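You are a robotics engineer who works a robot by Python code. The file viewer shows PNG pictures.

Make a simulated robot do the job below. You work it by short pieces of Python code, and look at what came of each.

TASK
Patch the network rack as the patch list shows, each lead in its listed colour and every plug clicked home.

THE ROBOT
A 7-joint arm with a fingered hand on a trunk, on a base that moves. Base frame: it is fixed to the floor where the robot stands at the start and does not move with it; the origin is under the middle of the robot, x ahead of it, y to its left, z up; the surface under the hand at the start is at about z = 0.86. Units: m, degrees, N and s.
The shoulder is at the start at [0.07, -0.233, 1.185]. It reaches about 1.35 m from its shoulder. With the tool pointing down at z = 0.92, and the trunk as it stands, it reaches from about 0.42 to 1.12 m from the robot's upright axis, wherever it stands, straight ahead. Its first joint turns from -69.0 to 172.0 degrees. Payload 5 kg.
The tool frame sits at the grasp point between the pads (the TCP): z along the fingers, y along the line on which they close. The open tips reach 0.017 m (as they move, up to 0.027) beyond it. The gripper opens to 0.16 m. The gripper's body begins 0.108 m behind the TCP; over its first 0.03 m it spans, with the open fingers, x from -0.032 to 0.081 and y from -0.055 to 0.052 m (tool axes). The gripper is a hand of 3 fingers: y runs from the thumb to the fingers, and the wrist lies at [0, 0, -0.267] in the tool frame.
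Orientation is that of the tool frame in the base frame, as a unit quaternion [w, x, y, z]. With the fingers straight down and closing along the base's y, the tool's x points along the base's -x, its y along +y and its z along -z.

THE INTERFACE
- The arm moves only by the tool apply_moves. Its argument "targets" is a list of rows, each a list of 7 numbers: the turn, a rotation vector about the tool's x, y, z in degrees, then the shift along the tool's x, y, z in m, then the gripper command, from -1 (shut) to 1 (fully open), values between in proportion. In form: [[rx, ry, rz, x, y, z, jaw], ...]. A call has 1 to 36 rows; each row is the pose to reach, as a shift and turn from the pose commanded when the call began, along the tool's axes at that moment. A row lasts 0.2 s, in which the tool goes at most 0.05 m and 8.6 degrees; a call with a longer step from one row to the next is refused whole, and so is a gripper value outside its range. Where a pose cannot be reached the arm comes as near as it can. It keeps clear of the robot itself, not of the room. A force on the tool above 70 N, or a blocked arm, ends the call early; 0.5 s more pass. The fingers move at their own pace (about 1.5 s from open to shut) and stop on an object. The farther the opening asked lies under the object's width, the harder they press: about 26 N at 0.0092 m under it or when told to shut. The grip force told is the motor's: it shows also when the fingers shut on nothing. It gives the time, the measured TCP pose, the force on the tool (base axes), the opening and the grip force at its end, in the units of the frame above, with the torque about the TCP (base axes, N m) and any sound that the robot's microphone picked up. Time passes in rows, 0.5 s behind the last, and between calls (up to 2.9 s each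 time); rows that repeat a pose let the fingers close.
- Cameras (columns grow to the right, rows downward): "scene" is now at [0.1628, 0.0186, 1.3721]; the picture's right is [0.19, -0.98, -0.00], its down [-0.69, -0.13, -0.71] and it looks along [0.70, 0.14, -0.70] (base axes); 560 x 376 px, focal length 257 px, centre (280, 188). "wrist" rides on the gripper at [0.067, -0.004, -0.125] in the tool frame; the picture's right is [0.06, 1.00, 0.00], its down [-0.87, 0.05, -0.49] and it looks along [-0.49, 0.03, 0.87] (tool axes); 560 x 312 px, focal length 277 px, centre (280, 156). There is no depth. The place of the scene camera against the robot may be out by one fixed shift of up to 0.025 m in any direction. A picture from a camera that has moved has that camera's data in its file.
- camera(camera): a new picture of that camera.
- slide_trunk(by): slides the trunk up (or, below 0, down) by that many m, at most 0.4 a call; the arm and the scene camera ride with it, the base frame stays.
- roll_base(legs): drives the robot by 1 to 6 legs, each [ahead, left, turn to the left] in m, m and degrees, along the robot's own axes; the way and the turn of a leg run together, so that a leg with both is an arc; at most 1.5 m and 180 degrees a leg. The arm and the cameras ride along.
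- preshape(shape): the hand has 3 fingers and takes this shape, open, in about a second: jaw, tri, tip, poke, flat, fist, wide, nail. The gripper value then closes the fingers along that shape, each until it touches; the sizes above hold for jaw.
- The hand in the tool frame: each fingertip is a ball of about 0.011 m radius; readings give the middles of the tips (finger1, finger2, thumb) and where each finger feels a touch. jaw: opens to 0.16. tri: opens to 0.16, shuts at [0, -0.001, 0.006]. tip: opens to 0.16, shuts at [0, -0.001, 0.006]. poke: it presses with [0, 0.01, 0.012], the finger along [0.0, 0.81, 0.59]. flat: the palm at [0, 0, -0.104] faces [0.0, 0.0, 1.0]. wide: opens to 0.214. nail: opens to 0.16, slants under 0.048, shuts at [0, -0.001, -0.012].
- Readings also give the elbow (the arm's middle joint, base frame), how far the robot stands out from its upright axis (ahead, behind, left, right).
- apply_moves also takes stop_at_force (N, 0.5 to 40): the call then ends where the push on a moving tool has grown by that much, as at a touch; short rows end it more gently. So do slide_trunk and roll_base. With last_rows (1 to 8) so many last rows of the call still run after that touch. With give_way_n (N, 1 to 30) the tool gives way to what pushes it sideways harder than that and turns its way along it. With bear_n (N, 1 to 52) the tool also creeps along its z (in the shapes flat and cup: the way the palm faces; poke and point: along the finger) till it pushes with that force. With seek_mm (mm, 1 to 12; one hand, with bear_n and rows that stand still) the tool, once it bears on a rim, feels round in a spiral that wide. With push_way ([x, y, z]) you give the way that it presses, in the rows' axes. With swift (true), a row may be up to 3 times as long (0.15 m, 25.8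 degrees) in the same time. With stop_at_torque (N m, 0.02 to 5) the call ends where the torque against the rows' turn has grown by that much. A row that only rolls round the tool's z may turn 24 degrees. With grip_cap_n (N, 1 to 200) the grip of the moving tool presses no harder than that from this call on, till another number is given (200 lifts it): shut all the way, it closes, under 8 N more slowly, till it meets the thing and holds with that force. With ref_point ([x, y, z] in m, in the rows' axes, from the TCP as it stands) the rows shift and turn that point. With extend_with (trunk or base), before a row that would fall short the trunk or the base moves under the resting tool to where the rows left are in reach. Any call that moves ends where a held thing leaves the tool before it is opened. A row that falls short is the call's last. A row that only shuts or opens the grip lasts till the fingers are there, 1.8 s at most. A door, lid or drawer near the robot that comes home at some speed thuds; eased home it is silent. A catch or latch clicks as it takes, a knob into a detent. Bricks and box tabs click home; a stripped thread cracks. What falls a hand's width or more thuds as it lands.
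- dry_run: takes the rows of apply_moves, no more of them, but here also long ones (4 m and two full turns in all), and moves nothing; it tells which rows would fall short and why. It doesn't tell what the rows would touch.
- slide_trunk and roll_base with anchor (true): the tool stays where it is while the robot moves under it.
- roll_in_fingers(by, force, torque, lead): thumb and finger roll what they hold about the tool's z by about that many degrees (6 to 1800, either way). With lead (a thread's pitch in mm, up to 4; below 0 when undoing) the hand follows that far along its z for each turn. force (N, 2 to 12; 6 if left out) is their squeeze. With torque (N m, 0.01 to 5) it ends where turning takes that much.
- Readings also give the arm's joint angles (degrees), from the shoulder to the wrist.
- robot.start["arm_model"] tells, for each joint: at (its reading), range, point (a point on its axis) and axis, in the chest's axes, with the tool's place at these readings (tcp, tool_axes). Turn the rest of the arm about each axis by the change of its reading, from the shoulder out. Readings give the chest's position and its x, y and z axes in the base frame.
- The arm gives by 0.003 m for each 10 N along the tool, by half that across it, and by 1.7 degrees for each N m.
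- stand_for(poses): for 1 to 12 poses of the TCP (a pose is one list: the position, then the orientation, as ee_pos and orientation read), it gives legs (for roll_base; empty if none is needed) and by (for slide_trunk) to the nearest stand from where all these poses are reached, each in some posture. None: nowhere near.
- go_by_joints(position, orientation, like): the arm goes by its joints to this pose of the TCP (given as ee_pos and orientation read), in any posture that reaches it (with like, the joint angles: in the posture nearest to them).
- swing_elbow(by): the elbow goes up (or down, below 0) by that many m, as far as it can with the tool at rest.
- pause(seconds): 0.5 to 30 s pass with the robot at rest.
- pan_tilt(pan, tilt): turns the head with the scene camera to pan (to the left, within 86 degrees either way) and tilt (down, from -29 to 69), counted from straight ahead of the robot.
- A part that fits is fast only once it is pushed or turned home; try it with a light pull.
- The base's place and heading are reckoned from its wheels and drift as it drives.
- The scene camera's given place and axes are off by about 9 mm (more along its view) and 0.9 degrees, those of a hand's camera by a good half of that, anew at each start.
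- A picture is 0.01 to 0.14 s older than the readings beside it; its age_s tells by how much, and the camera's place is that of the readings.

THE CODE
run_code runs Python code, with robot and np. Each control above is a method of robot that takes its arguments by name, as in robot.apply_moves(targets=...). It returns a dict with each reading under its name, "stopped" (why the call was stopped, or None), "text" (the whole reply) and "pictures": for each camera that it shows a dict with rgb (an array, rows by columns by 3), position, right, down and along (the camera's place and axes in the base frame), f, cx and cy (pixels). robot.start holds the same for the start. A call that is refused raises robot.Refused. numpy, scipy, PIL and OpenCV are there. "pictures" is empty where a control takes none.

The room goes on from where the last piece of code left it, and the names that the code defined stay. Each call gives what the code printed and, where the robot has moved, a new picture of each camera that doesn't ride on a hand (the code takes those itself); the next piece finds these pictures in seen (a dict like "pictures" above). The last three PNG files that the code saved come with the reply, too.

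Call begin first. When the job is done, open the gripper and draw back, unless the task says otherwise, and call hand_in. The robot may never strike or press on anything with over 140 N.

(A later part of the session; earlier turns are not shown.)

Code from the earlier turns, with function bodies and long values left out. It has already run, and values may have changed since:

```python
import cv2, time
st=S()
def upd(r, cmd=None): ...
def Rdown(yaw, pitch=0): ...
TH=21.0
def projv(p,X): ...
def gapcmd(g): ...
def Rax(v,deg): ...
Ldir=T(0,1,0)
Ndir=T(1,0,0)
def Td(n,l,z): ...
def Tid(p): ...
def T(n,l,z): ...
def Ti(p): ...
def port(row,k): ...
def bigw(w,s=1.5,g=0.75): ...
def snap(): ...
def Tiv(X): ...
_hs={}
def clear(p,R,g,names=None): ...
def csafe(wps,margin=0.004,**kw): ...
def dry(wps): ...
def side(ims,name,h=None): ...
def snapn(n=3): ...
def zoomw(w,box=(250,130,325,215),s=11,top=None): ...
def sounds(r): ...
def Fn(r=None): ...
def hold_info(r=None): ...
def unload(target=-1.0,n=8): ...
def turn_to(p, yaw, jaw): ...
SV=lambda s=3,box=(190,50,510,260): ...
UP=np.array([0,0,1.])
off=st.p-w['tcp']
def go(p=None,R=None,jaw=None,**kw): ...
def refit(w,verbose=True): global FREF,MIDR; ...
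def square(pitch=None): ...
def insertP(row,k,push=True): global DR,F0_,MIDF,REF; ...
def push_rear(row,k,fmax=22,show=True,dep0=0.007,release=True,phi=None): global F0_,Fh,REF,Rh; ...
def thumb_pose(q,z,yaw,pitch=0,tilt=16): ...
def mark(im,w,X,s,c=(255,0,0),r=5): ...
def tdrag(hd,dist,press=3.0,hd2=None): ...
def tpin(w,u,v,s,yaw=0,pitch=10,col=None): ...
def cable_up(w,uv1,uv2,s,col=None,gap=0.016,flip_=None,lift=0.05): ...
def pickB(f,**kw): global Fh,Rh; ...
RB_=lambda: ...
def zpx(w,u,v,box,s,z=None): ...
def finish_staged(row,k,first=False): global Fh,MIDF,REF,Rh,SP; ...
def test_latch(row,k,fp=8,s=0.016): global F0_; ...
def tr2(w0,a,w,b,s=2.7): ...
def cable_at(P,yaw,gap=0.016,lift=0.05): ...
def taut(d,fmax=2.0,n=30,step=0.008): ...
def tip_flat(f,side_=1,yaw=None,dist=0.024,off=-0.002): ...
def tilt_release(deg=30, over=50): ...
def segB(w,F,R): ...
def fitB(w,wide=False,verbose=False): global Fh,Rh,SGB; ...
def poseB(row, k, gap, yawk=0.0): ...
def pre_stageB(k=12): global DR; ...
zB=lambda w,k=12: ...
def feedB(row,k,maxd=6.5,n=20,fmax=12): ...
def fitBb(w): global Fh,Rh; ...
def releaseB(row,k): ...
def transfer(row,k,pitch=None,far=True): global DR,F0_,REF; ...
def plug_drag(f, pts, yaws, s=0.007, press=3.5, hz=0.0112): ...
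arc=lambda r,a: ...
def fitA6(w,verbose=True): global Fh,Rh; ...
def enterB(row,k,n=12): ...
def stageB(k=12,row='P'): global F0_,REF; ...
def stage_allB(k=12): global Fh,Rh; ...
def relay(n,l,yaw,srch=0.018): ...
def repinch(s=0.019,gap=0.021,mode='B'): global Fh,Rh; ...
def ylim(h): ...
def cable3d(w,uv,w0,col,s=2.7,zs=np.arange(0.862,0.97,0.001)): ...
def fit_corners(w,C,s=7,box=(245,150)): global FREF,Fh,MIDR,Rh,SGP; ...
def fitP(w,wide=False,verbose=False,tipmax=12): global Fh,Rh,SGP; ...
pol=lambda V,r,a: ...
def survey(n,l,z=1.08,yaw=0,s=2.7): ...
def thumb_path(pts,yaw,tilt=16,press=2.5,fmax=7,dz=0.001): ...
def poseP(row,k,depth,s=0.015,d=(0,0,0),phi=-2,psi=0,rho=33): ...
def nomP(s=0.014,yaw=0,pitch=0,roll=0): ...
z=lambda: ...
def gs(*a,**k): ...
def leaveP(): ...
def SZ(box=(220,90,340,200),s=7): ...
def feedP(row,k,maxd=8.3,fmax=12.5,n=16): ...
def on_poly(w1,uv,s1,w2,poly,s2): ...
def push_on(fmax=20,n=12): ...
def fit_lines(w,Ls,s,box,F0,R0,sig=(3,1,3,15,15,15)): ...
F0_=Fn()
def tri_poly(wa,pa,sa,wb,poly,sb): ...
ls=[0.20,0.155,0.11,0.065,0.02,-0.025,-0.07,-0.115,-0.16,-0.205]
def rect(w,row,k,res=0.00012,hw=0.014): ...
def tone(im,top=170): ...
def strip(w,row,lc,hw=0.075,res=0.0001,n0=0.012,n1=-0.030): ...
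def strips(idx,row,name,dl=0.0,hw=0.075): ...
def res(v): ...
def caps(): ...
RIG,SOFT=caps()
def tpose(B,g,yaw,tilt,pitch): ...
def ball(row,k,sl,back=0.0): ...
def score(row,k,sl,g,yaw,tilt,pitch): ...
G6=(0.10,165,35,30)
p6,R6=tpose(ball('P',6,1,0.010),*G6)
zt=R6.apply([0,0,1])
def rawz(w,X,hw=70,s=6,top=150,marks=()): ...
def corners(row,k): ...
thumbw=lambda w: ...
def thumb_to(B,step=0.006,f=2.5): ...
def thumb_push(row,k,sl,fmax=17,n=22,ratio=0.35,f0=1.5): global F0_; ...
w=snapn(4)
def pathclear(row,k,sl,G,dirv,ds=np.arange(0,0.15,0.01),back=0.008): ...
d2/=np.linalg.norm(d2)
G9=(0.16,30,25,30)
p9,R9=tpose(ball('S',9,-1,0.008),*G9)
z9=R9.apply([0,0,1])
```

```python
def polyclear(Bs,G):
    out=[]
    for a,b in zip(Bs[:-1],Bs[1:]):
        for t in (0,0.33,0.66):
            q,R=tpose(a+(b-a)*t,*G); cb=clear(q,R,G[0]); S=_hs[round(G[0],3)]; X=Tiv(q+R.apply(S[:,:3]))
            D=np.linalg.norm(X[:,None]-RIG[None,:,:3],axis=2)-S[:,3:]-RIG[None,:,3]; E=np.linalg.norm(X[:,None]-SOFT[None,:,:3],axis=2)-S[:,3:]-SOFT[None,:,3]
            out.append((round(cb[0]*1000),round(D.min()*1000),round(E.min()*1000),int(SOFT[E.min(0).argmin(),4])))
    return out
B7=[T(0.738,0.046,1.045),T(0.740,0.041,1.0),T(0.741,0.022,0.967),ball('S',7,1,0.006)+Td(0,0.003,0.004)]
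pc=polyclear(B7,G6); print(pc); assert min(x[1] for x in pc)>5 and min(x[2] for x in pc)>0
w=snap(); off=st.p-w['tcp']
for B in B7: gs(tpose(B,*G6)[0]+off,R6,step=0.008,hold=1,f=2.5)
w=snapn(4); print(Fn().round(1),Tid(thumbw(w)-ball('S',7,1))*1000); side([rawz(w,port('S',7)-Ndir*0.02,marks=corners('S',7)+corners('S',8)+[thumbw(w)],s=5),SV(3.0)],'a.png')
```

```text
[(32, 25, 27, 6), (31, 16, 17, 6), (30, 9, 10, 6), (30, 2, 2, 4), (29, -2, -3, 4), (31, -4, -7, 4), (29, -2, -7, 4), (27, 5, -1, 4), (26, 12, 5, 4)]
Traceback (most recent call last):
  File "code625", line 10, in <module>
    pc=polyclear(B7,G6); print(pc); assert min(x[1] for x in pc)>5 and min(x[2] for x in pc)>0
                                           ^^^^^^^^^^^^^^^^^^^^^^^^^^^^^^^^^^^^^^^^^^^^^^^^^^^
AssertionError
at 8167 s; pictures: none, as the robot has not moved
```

```python
def cl1(B,G):
    q,R=tpose(B,*G); cb=clear(q,R,G[0]); S=_hs[round(G[0],3)]; X=Tiv(q+R.apply(S[:,:3]))
    D=np.linalg.norm(X[:,None]-RIG[None,:,:3],axis=2)-S[:,3:]-RIG[None,:,3]; E=np.linalg.norm(X[:,None]-SOFT[None,:,:3],axis=2)-S[:,3:]-SOFT[None,:,3]
    return cb[0],D.min(),E.min()
for G in (G6,(0.16,165,45,30),(0.16,165,45,20),(0.13,165,40,25)):
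    print(G)
    for z_ in (1.04,1.015,0.995,0.98,0.965,0.95):
        c=[(min(cl1(T(n,l,z_),G)[1]-0.003,cl1(T(n,l,z_),G)[2]),n,l) for n in (0.73,0.742) for l in np.arange(0.0,0.056,0.004)]; b=max(c); print('  ',z_,np.round(b,3))
```

```text
(0.1, 165, 35, 30)
   1.04 [0.023 0.73  0.052]
   1.015 [0.011 0.73  0.044]
   0.995 [0.004 0.73  0.032]
   0.98 [0.003 0.73  0.016]
   0.965 [0.007 0.742 0.004]
   0.95 [0.009 0.73  0.004]
(0.16, 165, 45, 30)
   1.04 [0.023 0.73  0.052]
   1.015 [0.013 0.73  0.048]
   0.995 [0.008 0.73  0.04 ]
   0.98 [0.006 0.73  0.024]
   0.965 [0.007 0.742 0.012]
   0.95 [0.01  0.73  0.008]
(0.16, 165, 45, 20)
   1.04 [0.023 0.73  0.052]
   1.015 [0.012 0.73  0.048]
   0.995 [0.007 0.73  0.036]
   0.98 [0.006 0.73  0.024]
   0.965 [0.006 0.73  0.012]
   0.95 [0.01  0.73  0.008]
(0.13, 165, 40, 25)
   1.04 [0.023 0.73  0.052]
   1.015 [0.011 0.73  0.048]
   0.995 [0.007 0.73  0.036]
   0.98 [0.004 0.73  0.02 ]
   0.965 [0.007 0.742 0.008]
   0.95 [0.009 0.73  0.004]
at 8167 s; pictures: none, as the robot has not moved
```

```python
G7=(0.16,165,45,30); B7=[T(0.73,0.052,1.045),T(0.73,0.048,1.015),T(0.73,0.04,0.995),T(0.73,0.024,0.98),T(0.739,0.012,0.965),ball('S',7,1,0.006)+Td(0,0.002,0.003)]
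pc=polyclear(B7,G7); print(pc); assert min(x[1] for x in pc)>3 and min(x[2] for x in pc)>0
R7=tpose(B7[0],*G7)[1]
gs(st.p+Td(-0.02,0.02,0.035),step=0.01,f=2.5); go(jaw=1,hold=4)
wp=[(tpose(B7[0]+Td(-0.015,0,0.015),*G7)[0],R7,1)]+[(tpose(B,*G7)[0],R7,1) for B in B7]; t=dry(wp); print(t[:60]); assert t.startswith('every')
csafe(wp[:2],step=0.015,hold=3,stop_at_force=2.5); w=snap(); off=B7[0]-thumbw(w); print('off',Tid(off)*1000)
for B in B7[1:]: gs(tpose(B,*G7)[0]+off,R7,step=0.008,hold=1,f=2.5)
w=snapn(4); print(Fn().round(1),Tid(thumbw(w)-ball('S',7,1))*1000); side([rawz(w,port('S',7)-Ndir*0.02,marks=corners('S',7)+corners('S',8)+[thumbw(w)],s=5),SV(3.0)],'a.png')
```

```text
[(40, 29, 31, 4), (40, 24, 25, 4), (40, 19, 20, 4), (40, 16, 15, 4), (39, 15, 12, 4), (40, 14, 10, 4), (40, 13, 8, 4), (40, 14, 8, 4), (40, 15, 8, 6), (41, 15, 6, 6), (39, 14, 7, 6), (35, 13, 7, 4), (31, 13, 8, 4), (29, 15, 10, 4), (27, 9, 11, 107)]
every row is in reach
fingertips at the last pose, as now be
off [ 1.7589 -1.8281  1.7996]
[0.3 1.4 0.6] [-4.4296  0.4741  3.9168]
at 8181 s; pictures: scene, a.png
```

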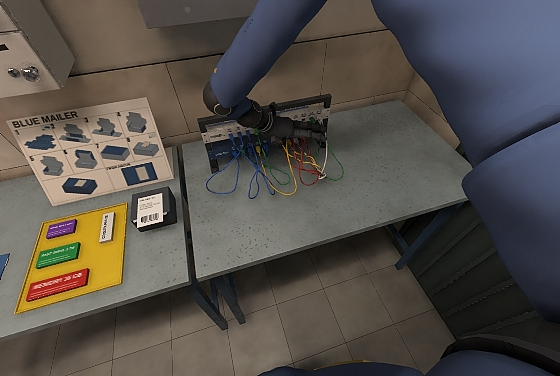

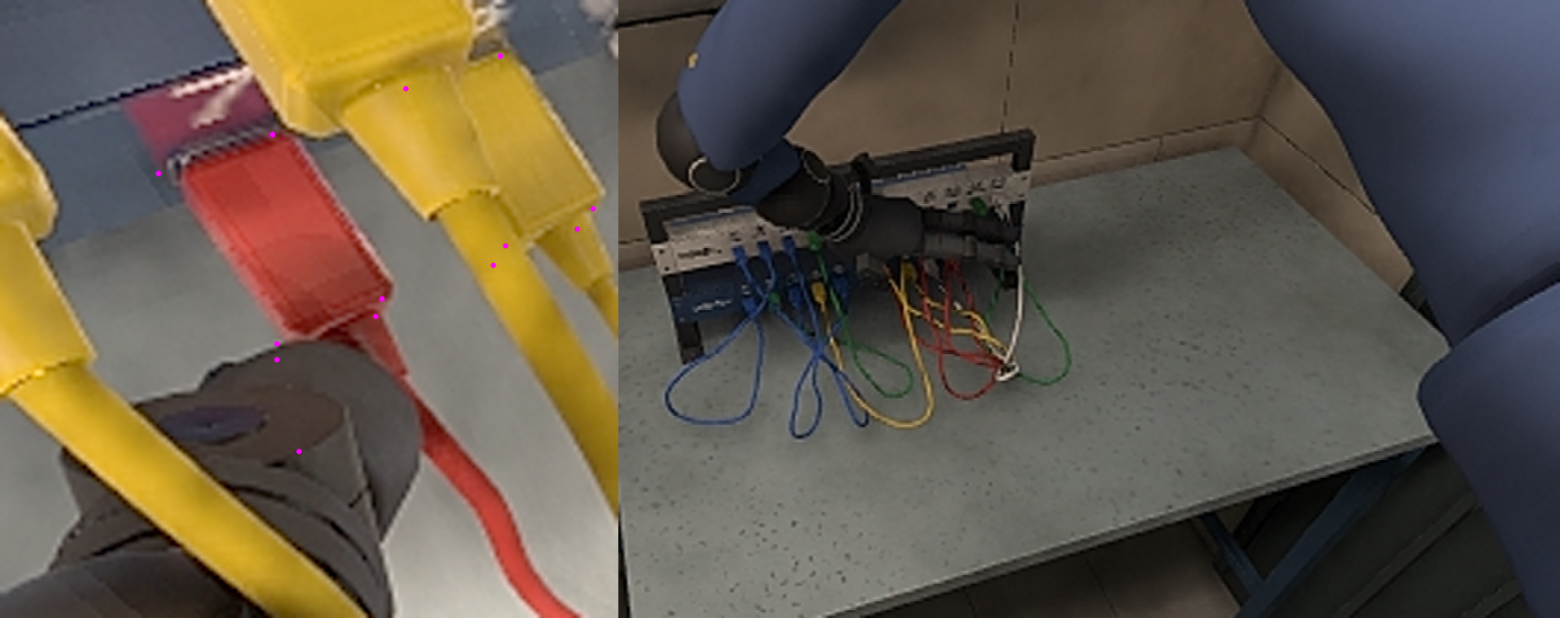

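```python
DR=np.array([0,-0.0015,0.0007]); w=thumb_to(ball('S',7,1,0.004)); print(Fn().round(1))
thumb_push('S',7,1); unload(); gs(st.p+Td(-0.006,0.004,0.004),step=0.005,hold=2); w=snapn(4); side([rawz(w,port('S',7)-Ndir*0.02,marks=corners('S',7)+corners('S',8),s=6)],'a.png')
```

```text
[0.2 0.2 0. ]
seat [-4.6 -2.6 -2.4] [-0.6  1.3  1.1]
[-3.9 -2.6 -1.5] F[-2.4  1.7  1.2] 
[-3.4 -2.7 -1.4] F[-3.1  1.   0.2] 
[-2.6 -2.9 -1.5] F[-4.4  0.9  1.1] 
[-2.5 -2.5 -1.6] F[-4.7  0.6  1. ] 
[-2.4 -1.5 -2.1] F[-5.5  0.6  1.8] 
[-1.7 -1.4 -1.7] F[-6.3  0.3  1.6] 
[-1.6 -2.  -3.1] F[-7.9  1.6  2.8] 
[-0.6 -2.7 -2.9] F[-9.4  2.2  2.7] 
[-0.4 -2.2 -2.9] F[-10.5   1.8   2.7] 
[-1.2 -2.  -2.9] F[-12.6   2.6   3.2] 
[-1.1 -2.1 -3. ] F[-12.3   2.7   3.7] 
[-0.4 -1.5 -4.1] F[-13.9   3.2   4.9] 
[ 0.3 -1.2 -2.3] F[-15.3   3.3   4.1] 
[ 0.4 -1.4 -2.3] F[-15.7   3.9   4.2] 
[ 0.1 -1.1 -1.8] F[-18.6   4.3   4.4]  snapped False
gap 0.1588 F 0.0 [ 89.9  90.7 -91.8] [None, None, [7.0, -95.0, 9.0]]
at 8202 s; pictures: scene, b.png, a.png
```

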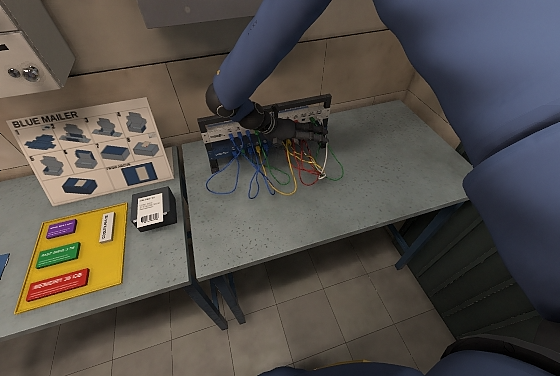

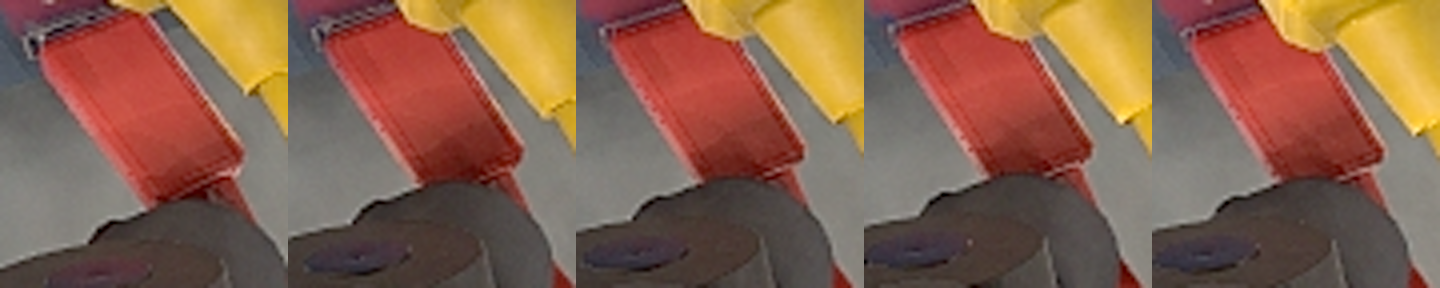

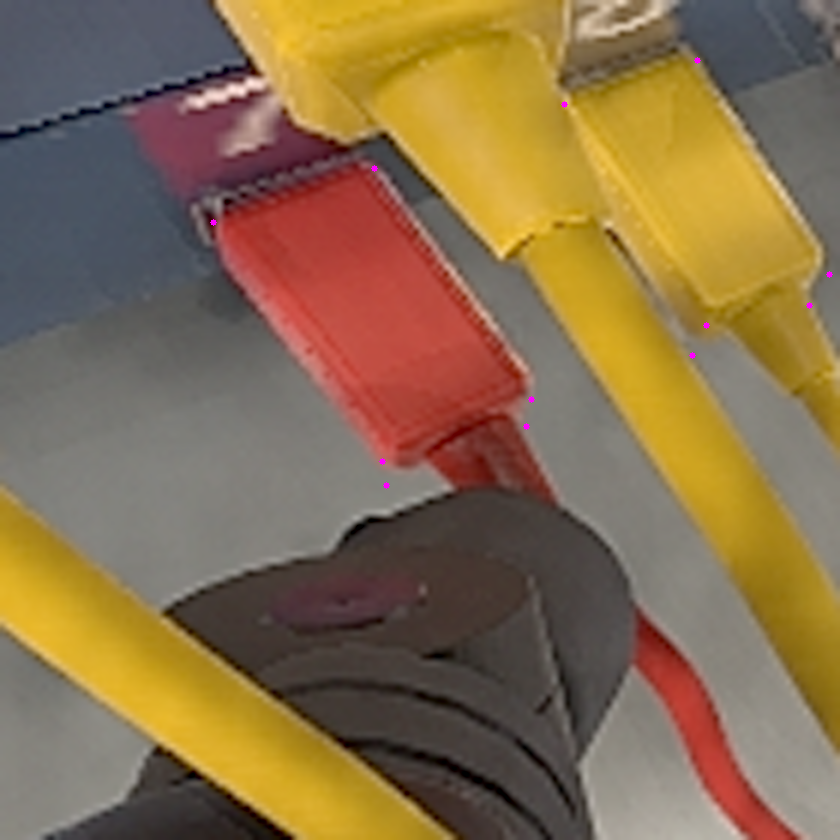

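```python
for B in B7[::-1]: gs(tpose(B,*G7)[0]+off,R7,step=0.008,hold=1,f=2.5)
gs(st.p+Td(-0.04,0.0,0.05),step=0.015,f=2.5)
csafe([(T(0.61,0.0,1.17),Rdown(TH+165),1)],stop_at_force=3); csafe(turn_to(T(0.61,-0.05,1.17),30,1),stop_at_force=3)
DR=np.array([0,-0.0005,0.0007]); B9=[ball('S',9,-1,0.008)-z9*d for d in (0.14,0.09,0.05,0.02,0.004)]; print(polyclear(B9,G9))
wp=[(tpose(B,*G9)[0],R9,1) for B in B9]; t=dry(wp); print(t[:60]); assert t.startswith('every')
csafe(wp[:1],step=0.02,hold=3,stop_at_force=2.5); w=snapn(2); print(Ti(st.r['elbow']).round(2)); side([bigw(w,1.7),SV(3.0)],'a.png')
```

```text
[(67, 47, 45, 11), (61, 34, 29, 11), (56, 24, 16, 11), (52, 17, 8, 11), (48, 16, 6, 11), (44, 17, 7, 11), (42, 17, 7, 11), (40, 16, 6, 11), (36, 16, 6, 11), (33, 13, 6, 11), (31, 11, 5, 11), (30, 8, 6, 11)]
every row is in reach
fingertips at the last pose, as now be
[ 0.23 -0.46  1.52]
at 8225 s; pictures: scene, a.png
```

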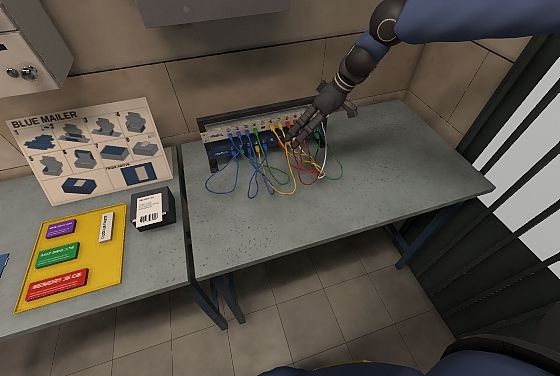

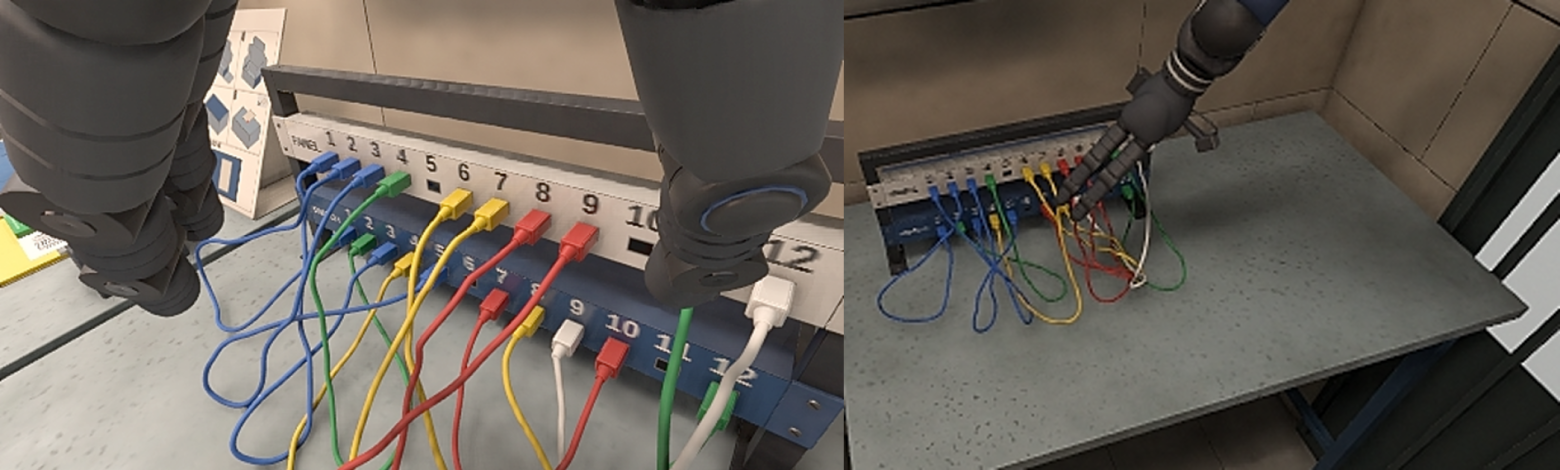

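```python
off=B9[0]-thumbw(w); print('off',Tid(off)*1000, Tiv(tpose(B9[-1],*G9)[0]+R9.apply(w['tips'])).round(3))
for B in B9[1:]: gs(tpose(B,*G9)[0]+off,R9,step=0.008,hold=1,f=2.5)
w=snapn(4); print(Fn().round(1),Tid(thumbw(w)-ball('S',9,-1))*1000); side([rawz(w,port('S',9)-Ndir*0.02,marks=corners('S',9)+corners('S',8)+[thumbw(w)],s=4,top=200)[::-1,::-1],bigw(w,1.7)],'a.png')
```

```text
off [ 1.777  -0.86   -0.7346] [[ 0.62   0.048  0.96 ]
 [ 0.643  0.064  0.973]
 [ 0.741 -0.088  0.943]]
[0.3 0.2 0.3] [-9.0451 -2.4109  2.3296]
at 8233 s; pictures: scene, a.png
```

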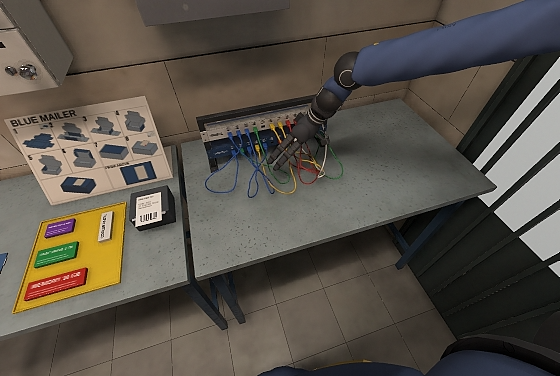

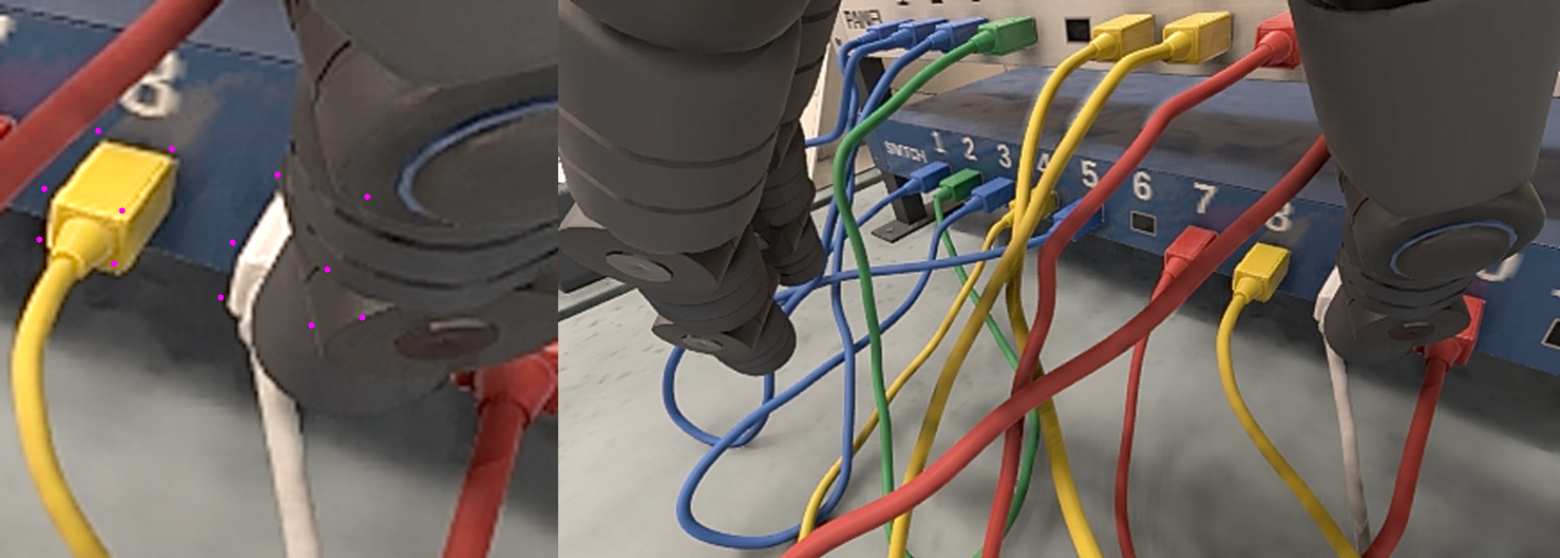

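```python
DR=np.array([0,-0.0012,-0.0005]); w=thumb_to(ball('S',9,-1,0.0045)); print(Fn().round(1))
thumb_push('S',9,-1); unload(); gs(st.p+Td(-0.006,-0.003,0.004),step=0.005,hold=2)
for B in B9[::-1][1:]: gs(tpose(B,*G9)[0]+off,R9,step=0.008,hold=1,f=2.5)
w=snapn(3); side([bigw(w,2.2)],'a.png')
```

```text
[ 0.1 -0.3 -0. ]
seat [-4.6  4.2 -2.4] [-1.6 -1.5  1.7]
[-3.3  3.9 -2. ] F[-2.9 -1.2  2.3] 
[-3.   3.4 -2.5] F[-4.  -1.6  2.3] 
[-2.  4. -1.] F[-3.6 -1.4  1.5] 
[-2.9  4.9 -2.6] F[-5.7 -1.6  2.7] 
[-2.2  3.  -3.2] F[-6.5 -1.7  2.7] 
[-1.8  3.5 -4.1] F[-7.8 -2.2  2.4] 
[-1.6  3.1 -3.8] F[-9.8 -2.2  2.3] 
[-2.5  4.  -3.2] F[-11.3  -2.6   3.5] 
[-0.7  3.3 -4.4] F[-13.5  -2.6   3.9] 
[-0.5  1.3 -2.9] F[-12.9  -3.    2.7] 
[-1.5  3.6 -3.4] F[-14.2  -3.9   4.6] 
[ 0.4  3.4 -2.4] F[-15.8  -3.5   4.7] 
[ 0.2  2.4 -4.2] F[-15.7  -3.7   4. ] 
[-0.1  1.8 -4.2] F[-16.8  -4.2   4.8] 
[ 0.   0.8 -4.5] F[-18.6  -4.7   4.5]  snapped False
gap 0.1594 F 0.0 [ 89.9  90.7 -92.5] [None, None, [-7.0, -92.0, 9.0]]
at 8264 s; pictures: scene, b.png, a.png
```

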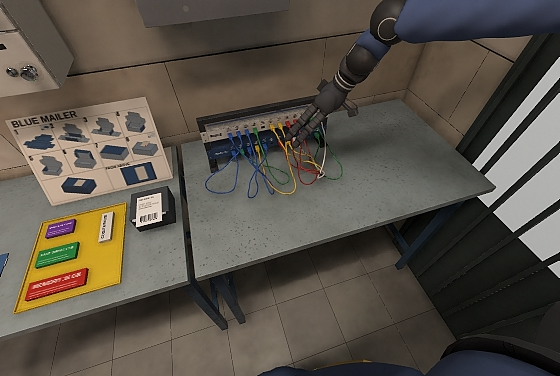

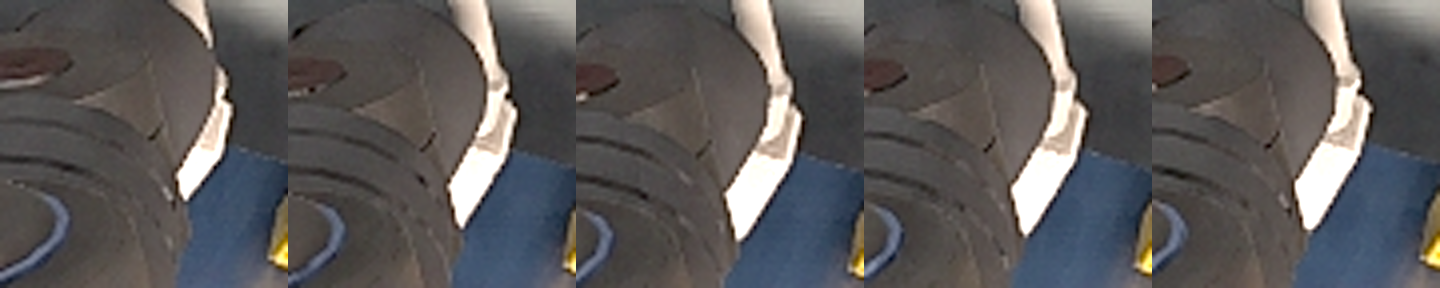

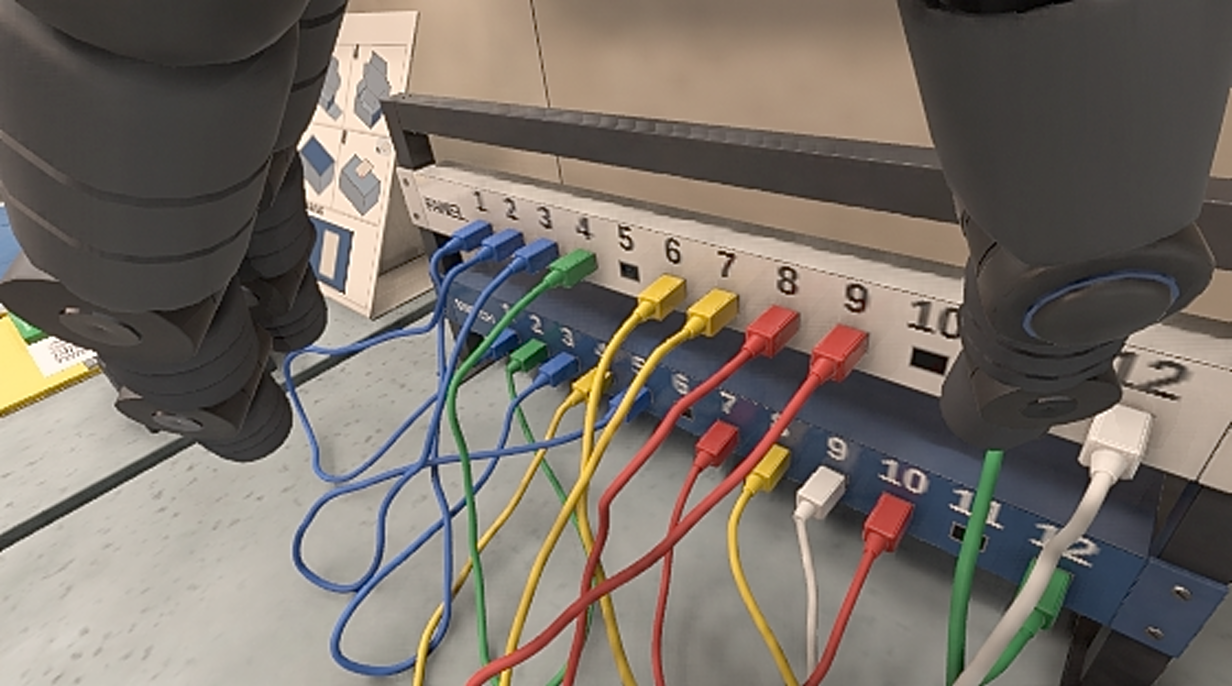

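```python
j=gapcmd(0.11); gs(st.p+Td(-0.04,0,0.05),f=3)
csafe([(T(0.61,-0.05,1.17),Rdown(TH+30),j)],stop_at_force=3); csafe(turn_to(T(0.61,0.15,1.15),180,j),stop_at_force=3)
RI=Rax(Ldir,-28)*Rdown(TH+180); csafe([(T(0.69,0.2,1.11),RI,j)],stop_at_force=3); INS=[]
for l in ls:
    csafe([(T(0.732,l,1.068),RI,j)],step=0.02,hold=3,stop_at_force=2.5); INS.append((l,snapn(5)))
csafe([(T(0.66,-0.18,1.12),RI,j)],stop_at_force=3); csafe([(T(0.60,-0.12,1.14),Rdown(TH+180),j)],stop_at_force=3); csafe(turn_to(T(0.55,0.0,1.2),0,j),hold=2,stop_at_force=3)
def strip(w,row,lc,hw=0.075,res=0.0001,n0=0.012,n1=-0.030):
    P=port(row,1); P=P+Ldir*(lc-Ti(P)[1]); ns=np.arange(n0,n1,-res); l_=np.arange(hw,-hw,-res); G=P+UP*0.0056+ns[:,None,None]*Ndir+(l_[None,:,None]*Ldir)
    U=projv(w,G.reshape(-1,3)).reshape(len(ns),len(l_),2).astype('f4'); return cv2.remap(w['rgb'].astype('f4'),U[...,0],U[...,1],cv2.INTER_CUBIC)
def strips(idx,row,name):
    out=[]
    for i in idx:
        l,w=INS[i]; im=tone(strip(w,row,l,n0=0.005,n1=-0.028),200).copy()
        for y in range(0,330,50): im[y,::6]=(255,0,255)
        out.append(im)
    side([np.vstack(out)],name)
strips((2,4,7),'P','a.png'); strips((2,4,7),'S','b.png')
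```

```text
at 8326 s; pictures: scene, a.png, b.png
```

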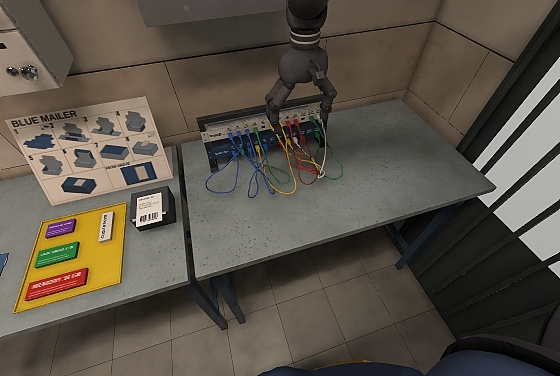

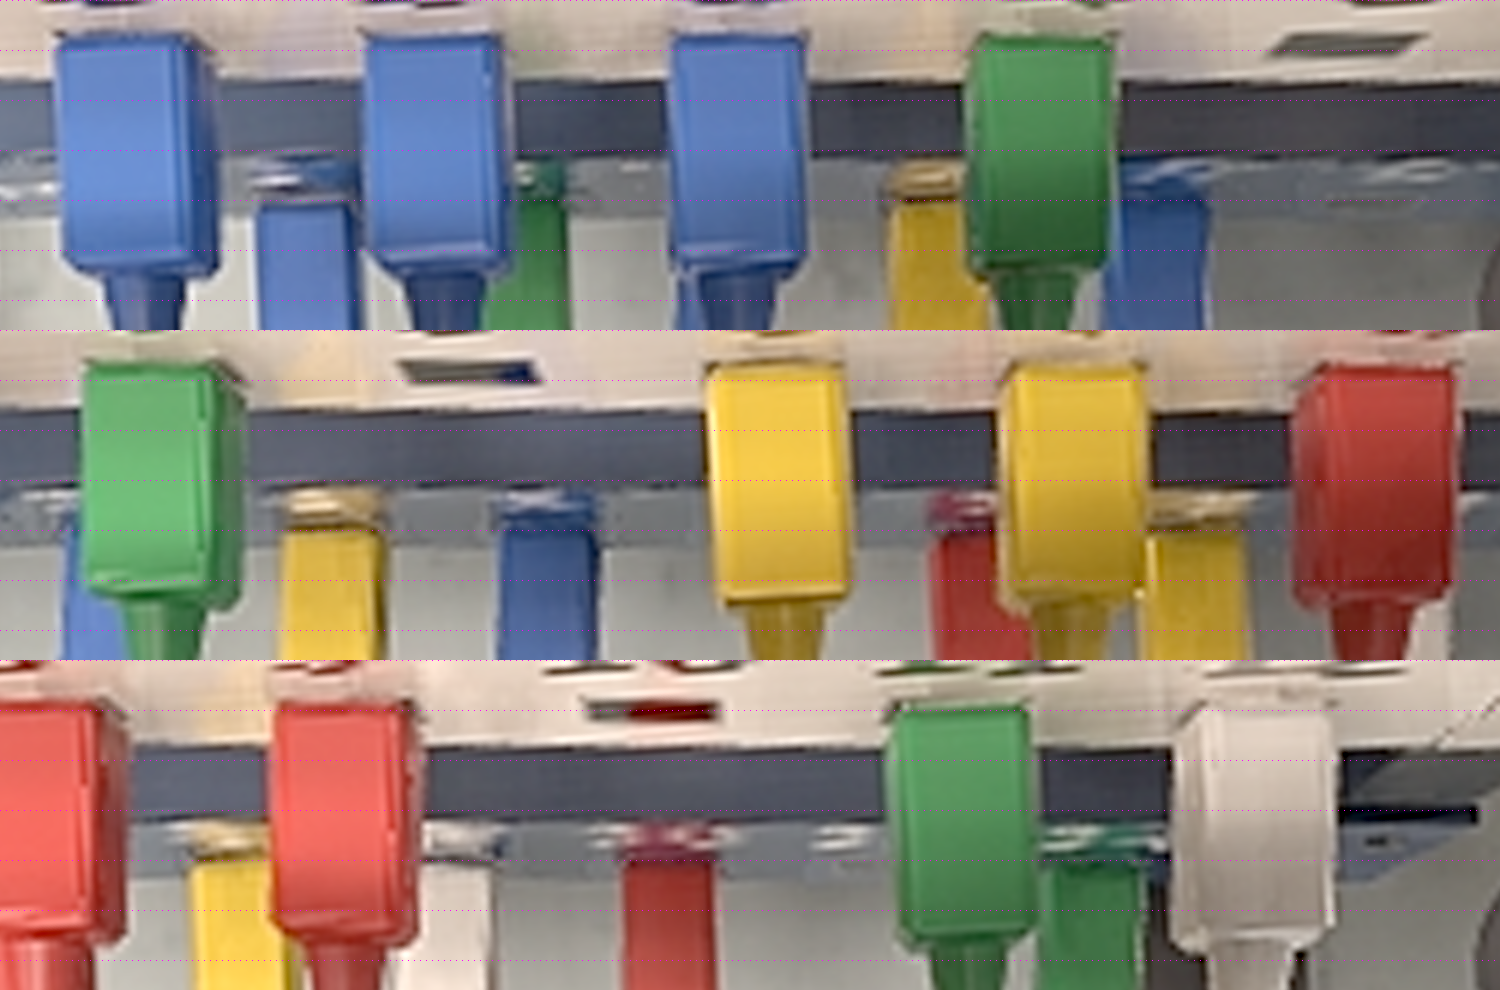

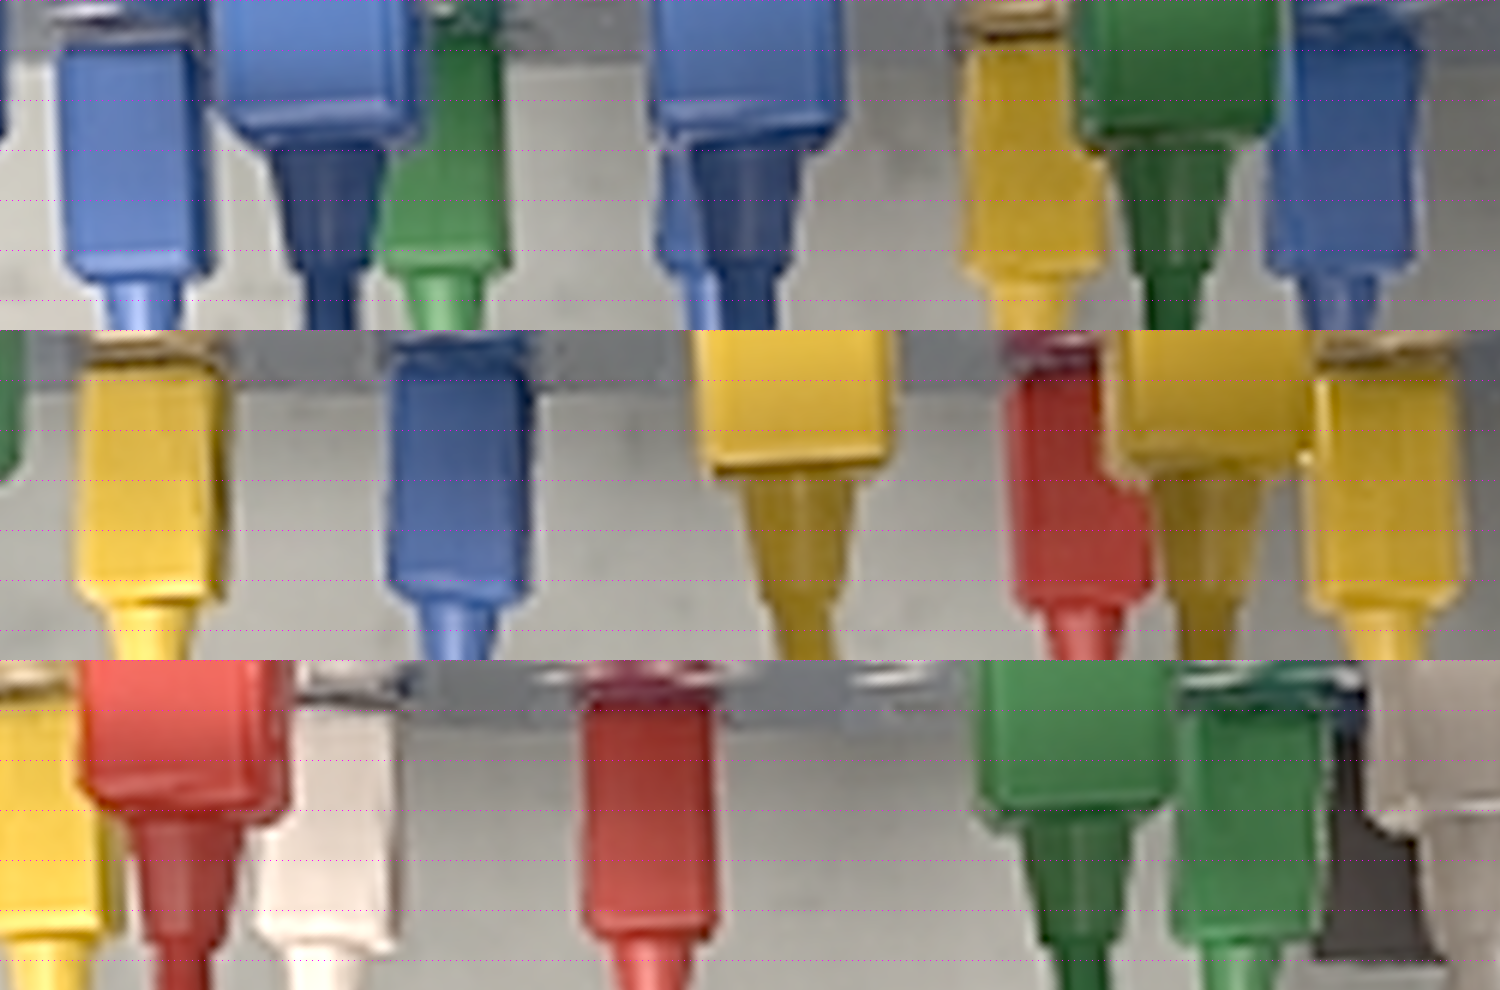

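```python
DR=np.array([0,-0.0012,-0.0005]); out=[]
for g in (0.16,):
  for yaw in (15,30,45):
    for tilt in (25,30,35,40):
      for pitch in (25,30,35,45):
        s=score('S',9,1,g,yaw,tilt,pitch); p_,R_=tpose(ball('S',9,1),g,yaw,tilt,pitch); fz=Tiv(p_+R_.apply([[0.015,0.091,0.006]]))[0,2]
        out.append((round(min(s[0]-0.004,s[1],s[3]+0.006)*1000,1),(g,yaw,tilt,pitch),np.round(np.array(s[:4])*1000,1).tolist(),round(fz,3)))
out.sort(key=lambda x:-x[0]); print(*out[:6],sep='\n')
G9b=out[0][1]; R9b=tpose(ball('S',9,1),*G9b)[1]; zb=R9b.apply([0,0,1])
for z_ in (1.05,1.02,1.0,0.98,0.965,0.952):
    c=[(min(cl1(T(n,l,z_),G9b)[1]-0.003,cl1(T(n,l,z_),G9b)[2]),n,l) for n in (0.71,0.725,0.74) for l in np.arange(-0.14,-0.06,0.004)]; b=max(c); print('  ',z_,np.round(b,3))
```

```text
(np.float64(7.8), (0.16, 15, 30, 30), [16.3, 7.8, 2.9, 2.4], np.float64(0.988))
(np.float64(7.4), (0.16, 30, 35, 35), [16.3, 7.4, 2.7, 4.5], np.float64(0.972))
(np.float64(7.4), (0.16, 45, 40, 45), [16.3, 7.4, 1.7, 3.6], np.float64(0.942))
(np.float64(7.3), (0.16, 15, 30, 35), [15.9, 7.3, 2.9, 3.4], np.float64(0.98))
(np.float64(7.3), (0.16, 30, 30, 45), [15.7, 7.3, 2.9, 2.7], np.float64(0.936))
(np.float64(7.0), (0.16, 15, 35, 30), [16.3, 7.0, 2.9, 7.9], np.float64(1.001))
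   1.05 [ 0.039  0.71  -0.108]
   1.02 [ 0.023  0.71  -0.104]
   1.0 [ 0.018  0.71  -0.1  ]
   0.98 [ 0.016  0.71  -0.092]
   0.965 [ 0.015  0.71  -0.084]
   0.952 [ 0.015  0.71  -0.08 ]
at 8326 s; pictures: none, as the robot has not moved
```

```python
G9b=(0.16,15,35,30); R9b=tpose(ball('S',9,1),*G9b)[1]
B9b=[T(0.70,-0.125,1.07),T(0.712,-0.108,1.02),T(0.715,-0.10,0.995),T(0.72,-0.088,0.972),T(0.73,-0.074,0.956),ball('S',9,1,0.007)+Td(0,0.0,0.005)]
pc=polyclear(B9b,G9b); print(pc); assert min(x[1] for x in pc)>3 and min(x[2] for x in pc)>0
go(jaw=1,hold=2); wp=[(tpose(B,*G9b)[0],R9b,1) for B in B9b]; t=dry(wp); assert t.startswith('every'),t
csafe(wp[:1],step=0.025,hold=3,stop_at_force=2.5); w=snap(); off=B9b[0]-thumbw(w)
for B in B9b[1:]: gs(tpose(B,*G9b)[0]+off,R9b,step=0.008,hold=1,f=2.5)
w=snapn(4); print(Fn().round(1),Tid(thumbw(w)-ball('S',9,1))*1000); side([rawz(w,port('S',9)-Ndir*0.02,marks=corners('S',9)+corners('S',10)+[thumbw(w)],s=4,top=200)[::-1,::-1],bigw(w,1.7)],'a.png')
```

```text
[(72, 57, 54, 11), (66, 44, 40, 11), (62, 34, 28, 11), (58, 28, 19, 11), (57, 28, 17, 11), (56, 27, 15, 11), (55, 28, 14, 11), (53, 28, 12, 11), (53, 28, 11, 11), (51, 28, 10, 11), (47, 27, 10, 11), (43, 21, 10, 11), (40, 15, 11, 11), (35, 10, 10, 109), (31, 5, 6, 109)]
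[-0.6 -1.4  0. ] [-7.0689 -2.308   6.5746]
at 8343 s; pictures: scene, a.png
```

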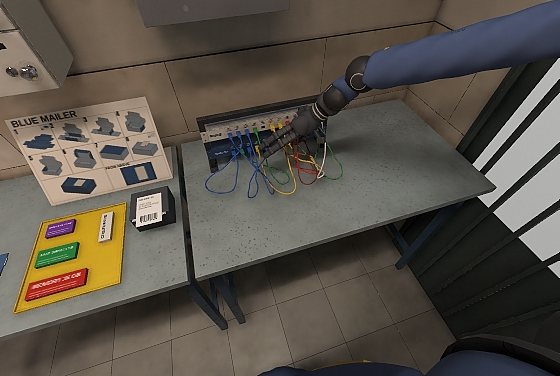

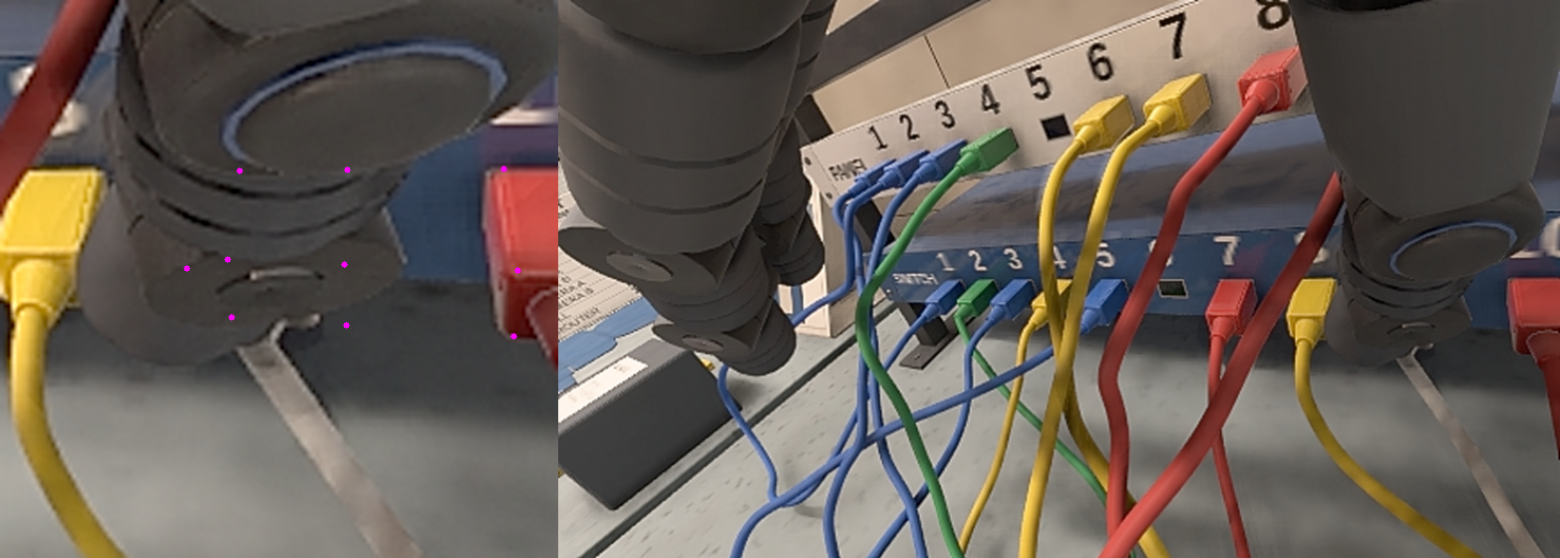

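```python
go(hold=3); hold_info(); print(Fn().round(1)); w=snapn(2); side([zoomw(w,(400,40,560,220),4,200),SZ((260,100,380,220),6)],'a.png')
q=w['tcp']; R_=w['R']; print('P9 rear in tool',(R_.inv().apply(np.array([port('P',9)-Ndir*d for d in (0.012,0.023,0.036)])-q)*1000).round(0))
```

```text
gap 0.1592 F 0.1 [ 90.2  89.9 -91.7] []
[-0.1 -0.5  0.1]
P9 rear in tool [[-53. -84. -47.]
 [-43. -79. -50.]
 [-32. -73. -54.]]
at 8343 s; pictures: scene, a.png
```

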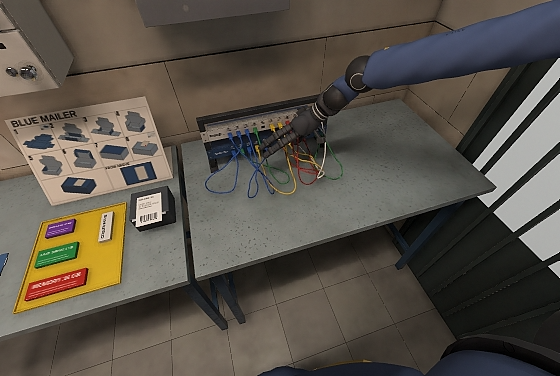

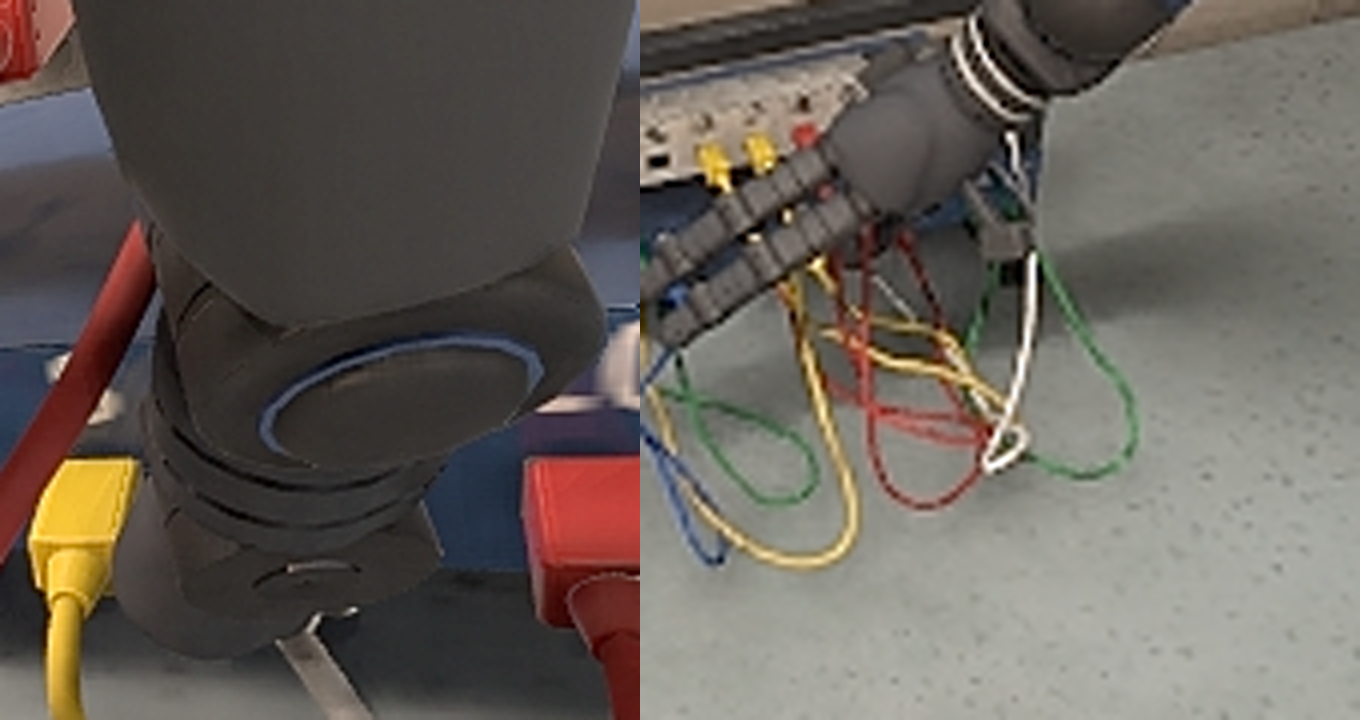

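```python
w=thumb_to(ball('S',9,1,0.005)+Td(0,0.001,0.001)); print(Fn().round(1))
thumb_push('S',9,1,fmax=14,ratio=0.25,f0=1.2); unload(); gs(st.p+Td(-0.006,0.002,0.006),step=0.005,hold=2)
for B in B9b[::-1][1:]: gs(tpose(B,*G9b)[0]+off,R9b,step=0.008,hold=1,f=2.5)
gs(st.p+Td(-0.04,0,0.05),f=3)
j=gapcmd(0.11); csafe([(T(0.61,-0.07,1.17),Rdown(TH+15),j)],stop_at_force=3); csafe(turn_to(T(0.61,-0.09,1.15),180,j),stop_at_force=3); csafe([(T(0.69,-0.1,1.11),RI,j)],stop_at_force=3); INS=[]
for l in (-0.125,-0.11,-0.025):
    csafe([(T(0.732,l,1.068),RI,j)],step=0.02,hold=3,stop_at_force=2.5); INS.append((l,snapn(5)))
csafe([(T(0.66,-0.02,1.12),RI,j)],stop_at_force=3); csafe([(T(0.60,-0.02,1.14),Rdown(TH+180),j)],stop_at_force=3); csafe(turn_to(T(0.55,0.0,1.2),0,j),hold=2,stop_at_force=3)
strips((0,1,2),'S','a.png')
```

```text
[-0.3 -0.5  0.4]
seat [-4.4 -1.  -3.6] [-0.   1.5  0.8]
[-4.8 -0.9 -4.4] F[-1.1  1.3  0.8] 
[-4.8 -0.8 -4.2] F[-1.9  2.   0.1] 
[-4.1 -0.1 -3.8] F[-3.5  2.4  1.2] 
[-4.5 -1.3 -3.6] F[-6.   2.3  0.6] 
[-4.1 -1.7 -3.6] F[-7.   2.9  0.9] 
[-3.7 -1.4 -4.2] F[-7.6  2.8  1.4] 
[-3.2 -0.9 -3.1] F[-9.9  3.7  1.7] 
[-2.8 -0.5 -5.4] F[-10.3   3.3   2.3] 
[-3.2  0.8 -4.6] F[-10.4   2.9   2. ] 
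[-2.2 -0.7 -3.8] F[-13.3   3.6   3.1] 
[-3.7  2.  -5. ] F[-15.1   3.9   3. ]  snapped False
gap 0.1592 F 0.0 [ 90.2  89.9 -88.4] [None, None, [-7.0, -100.0, 6.0]]
at 8409 s; pictures: scene, b.png, a.png
```

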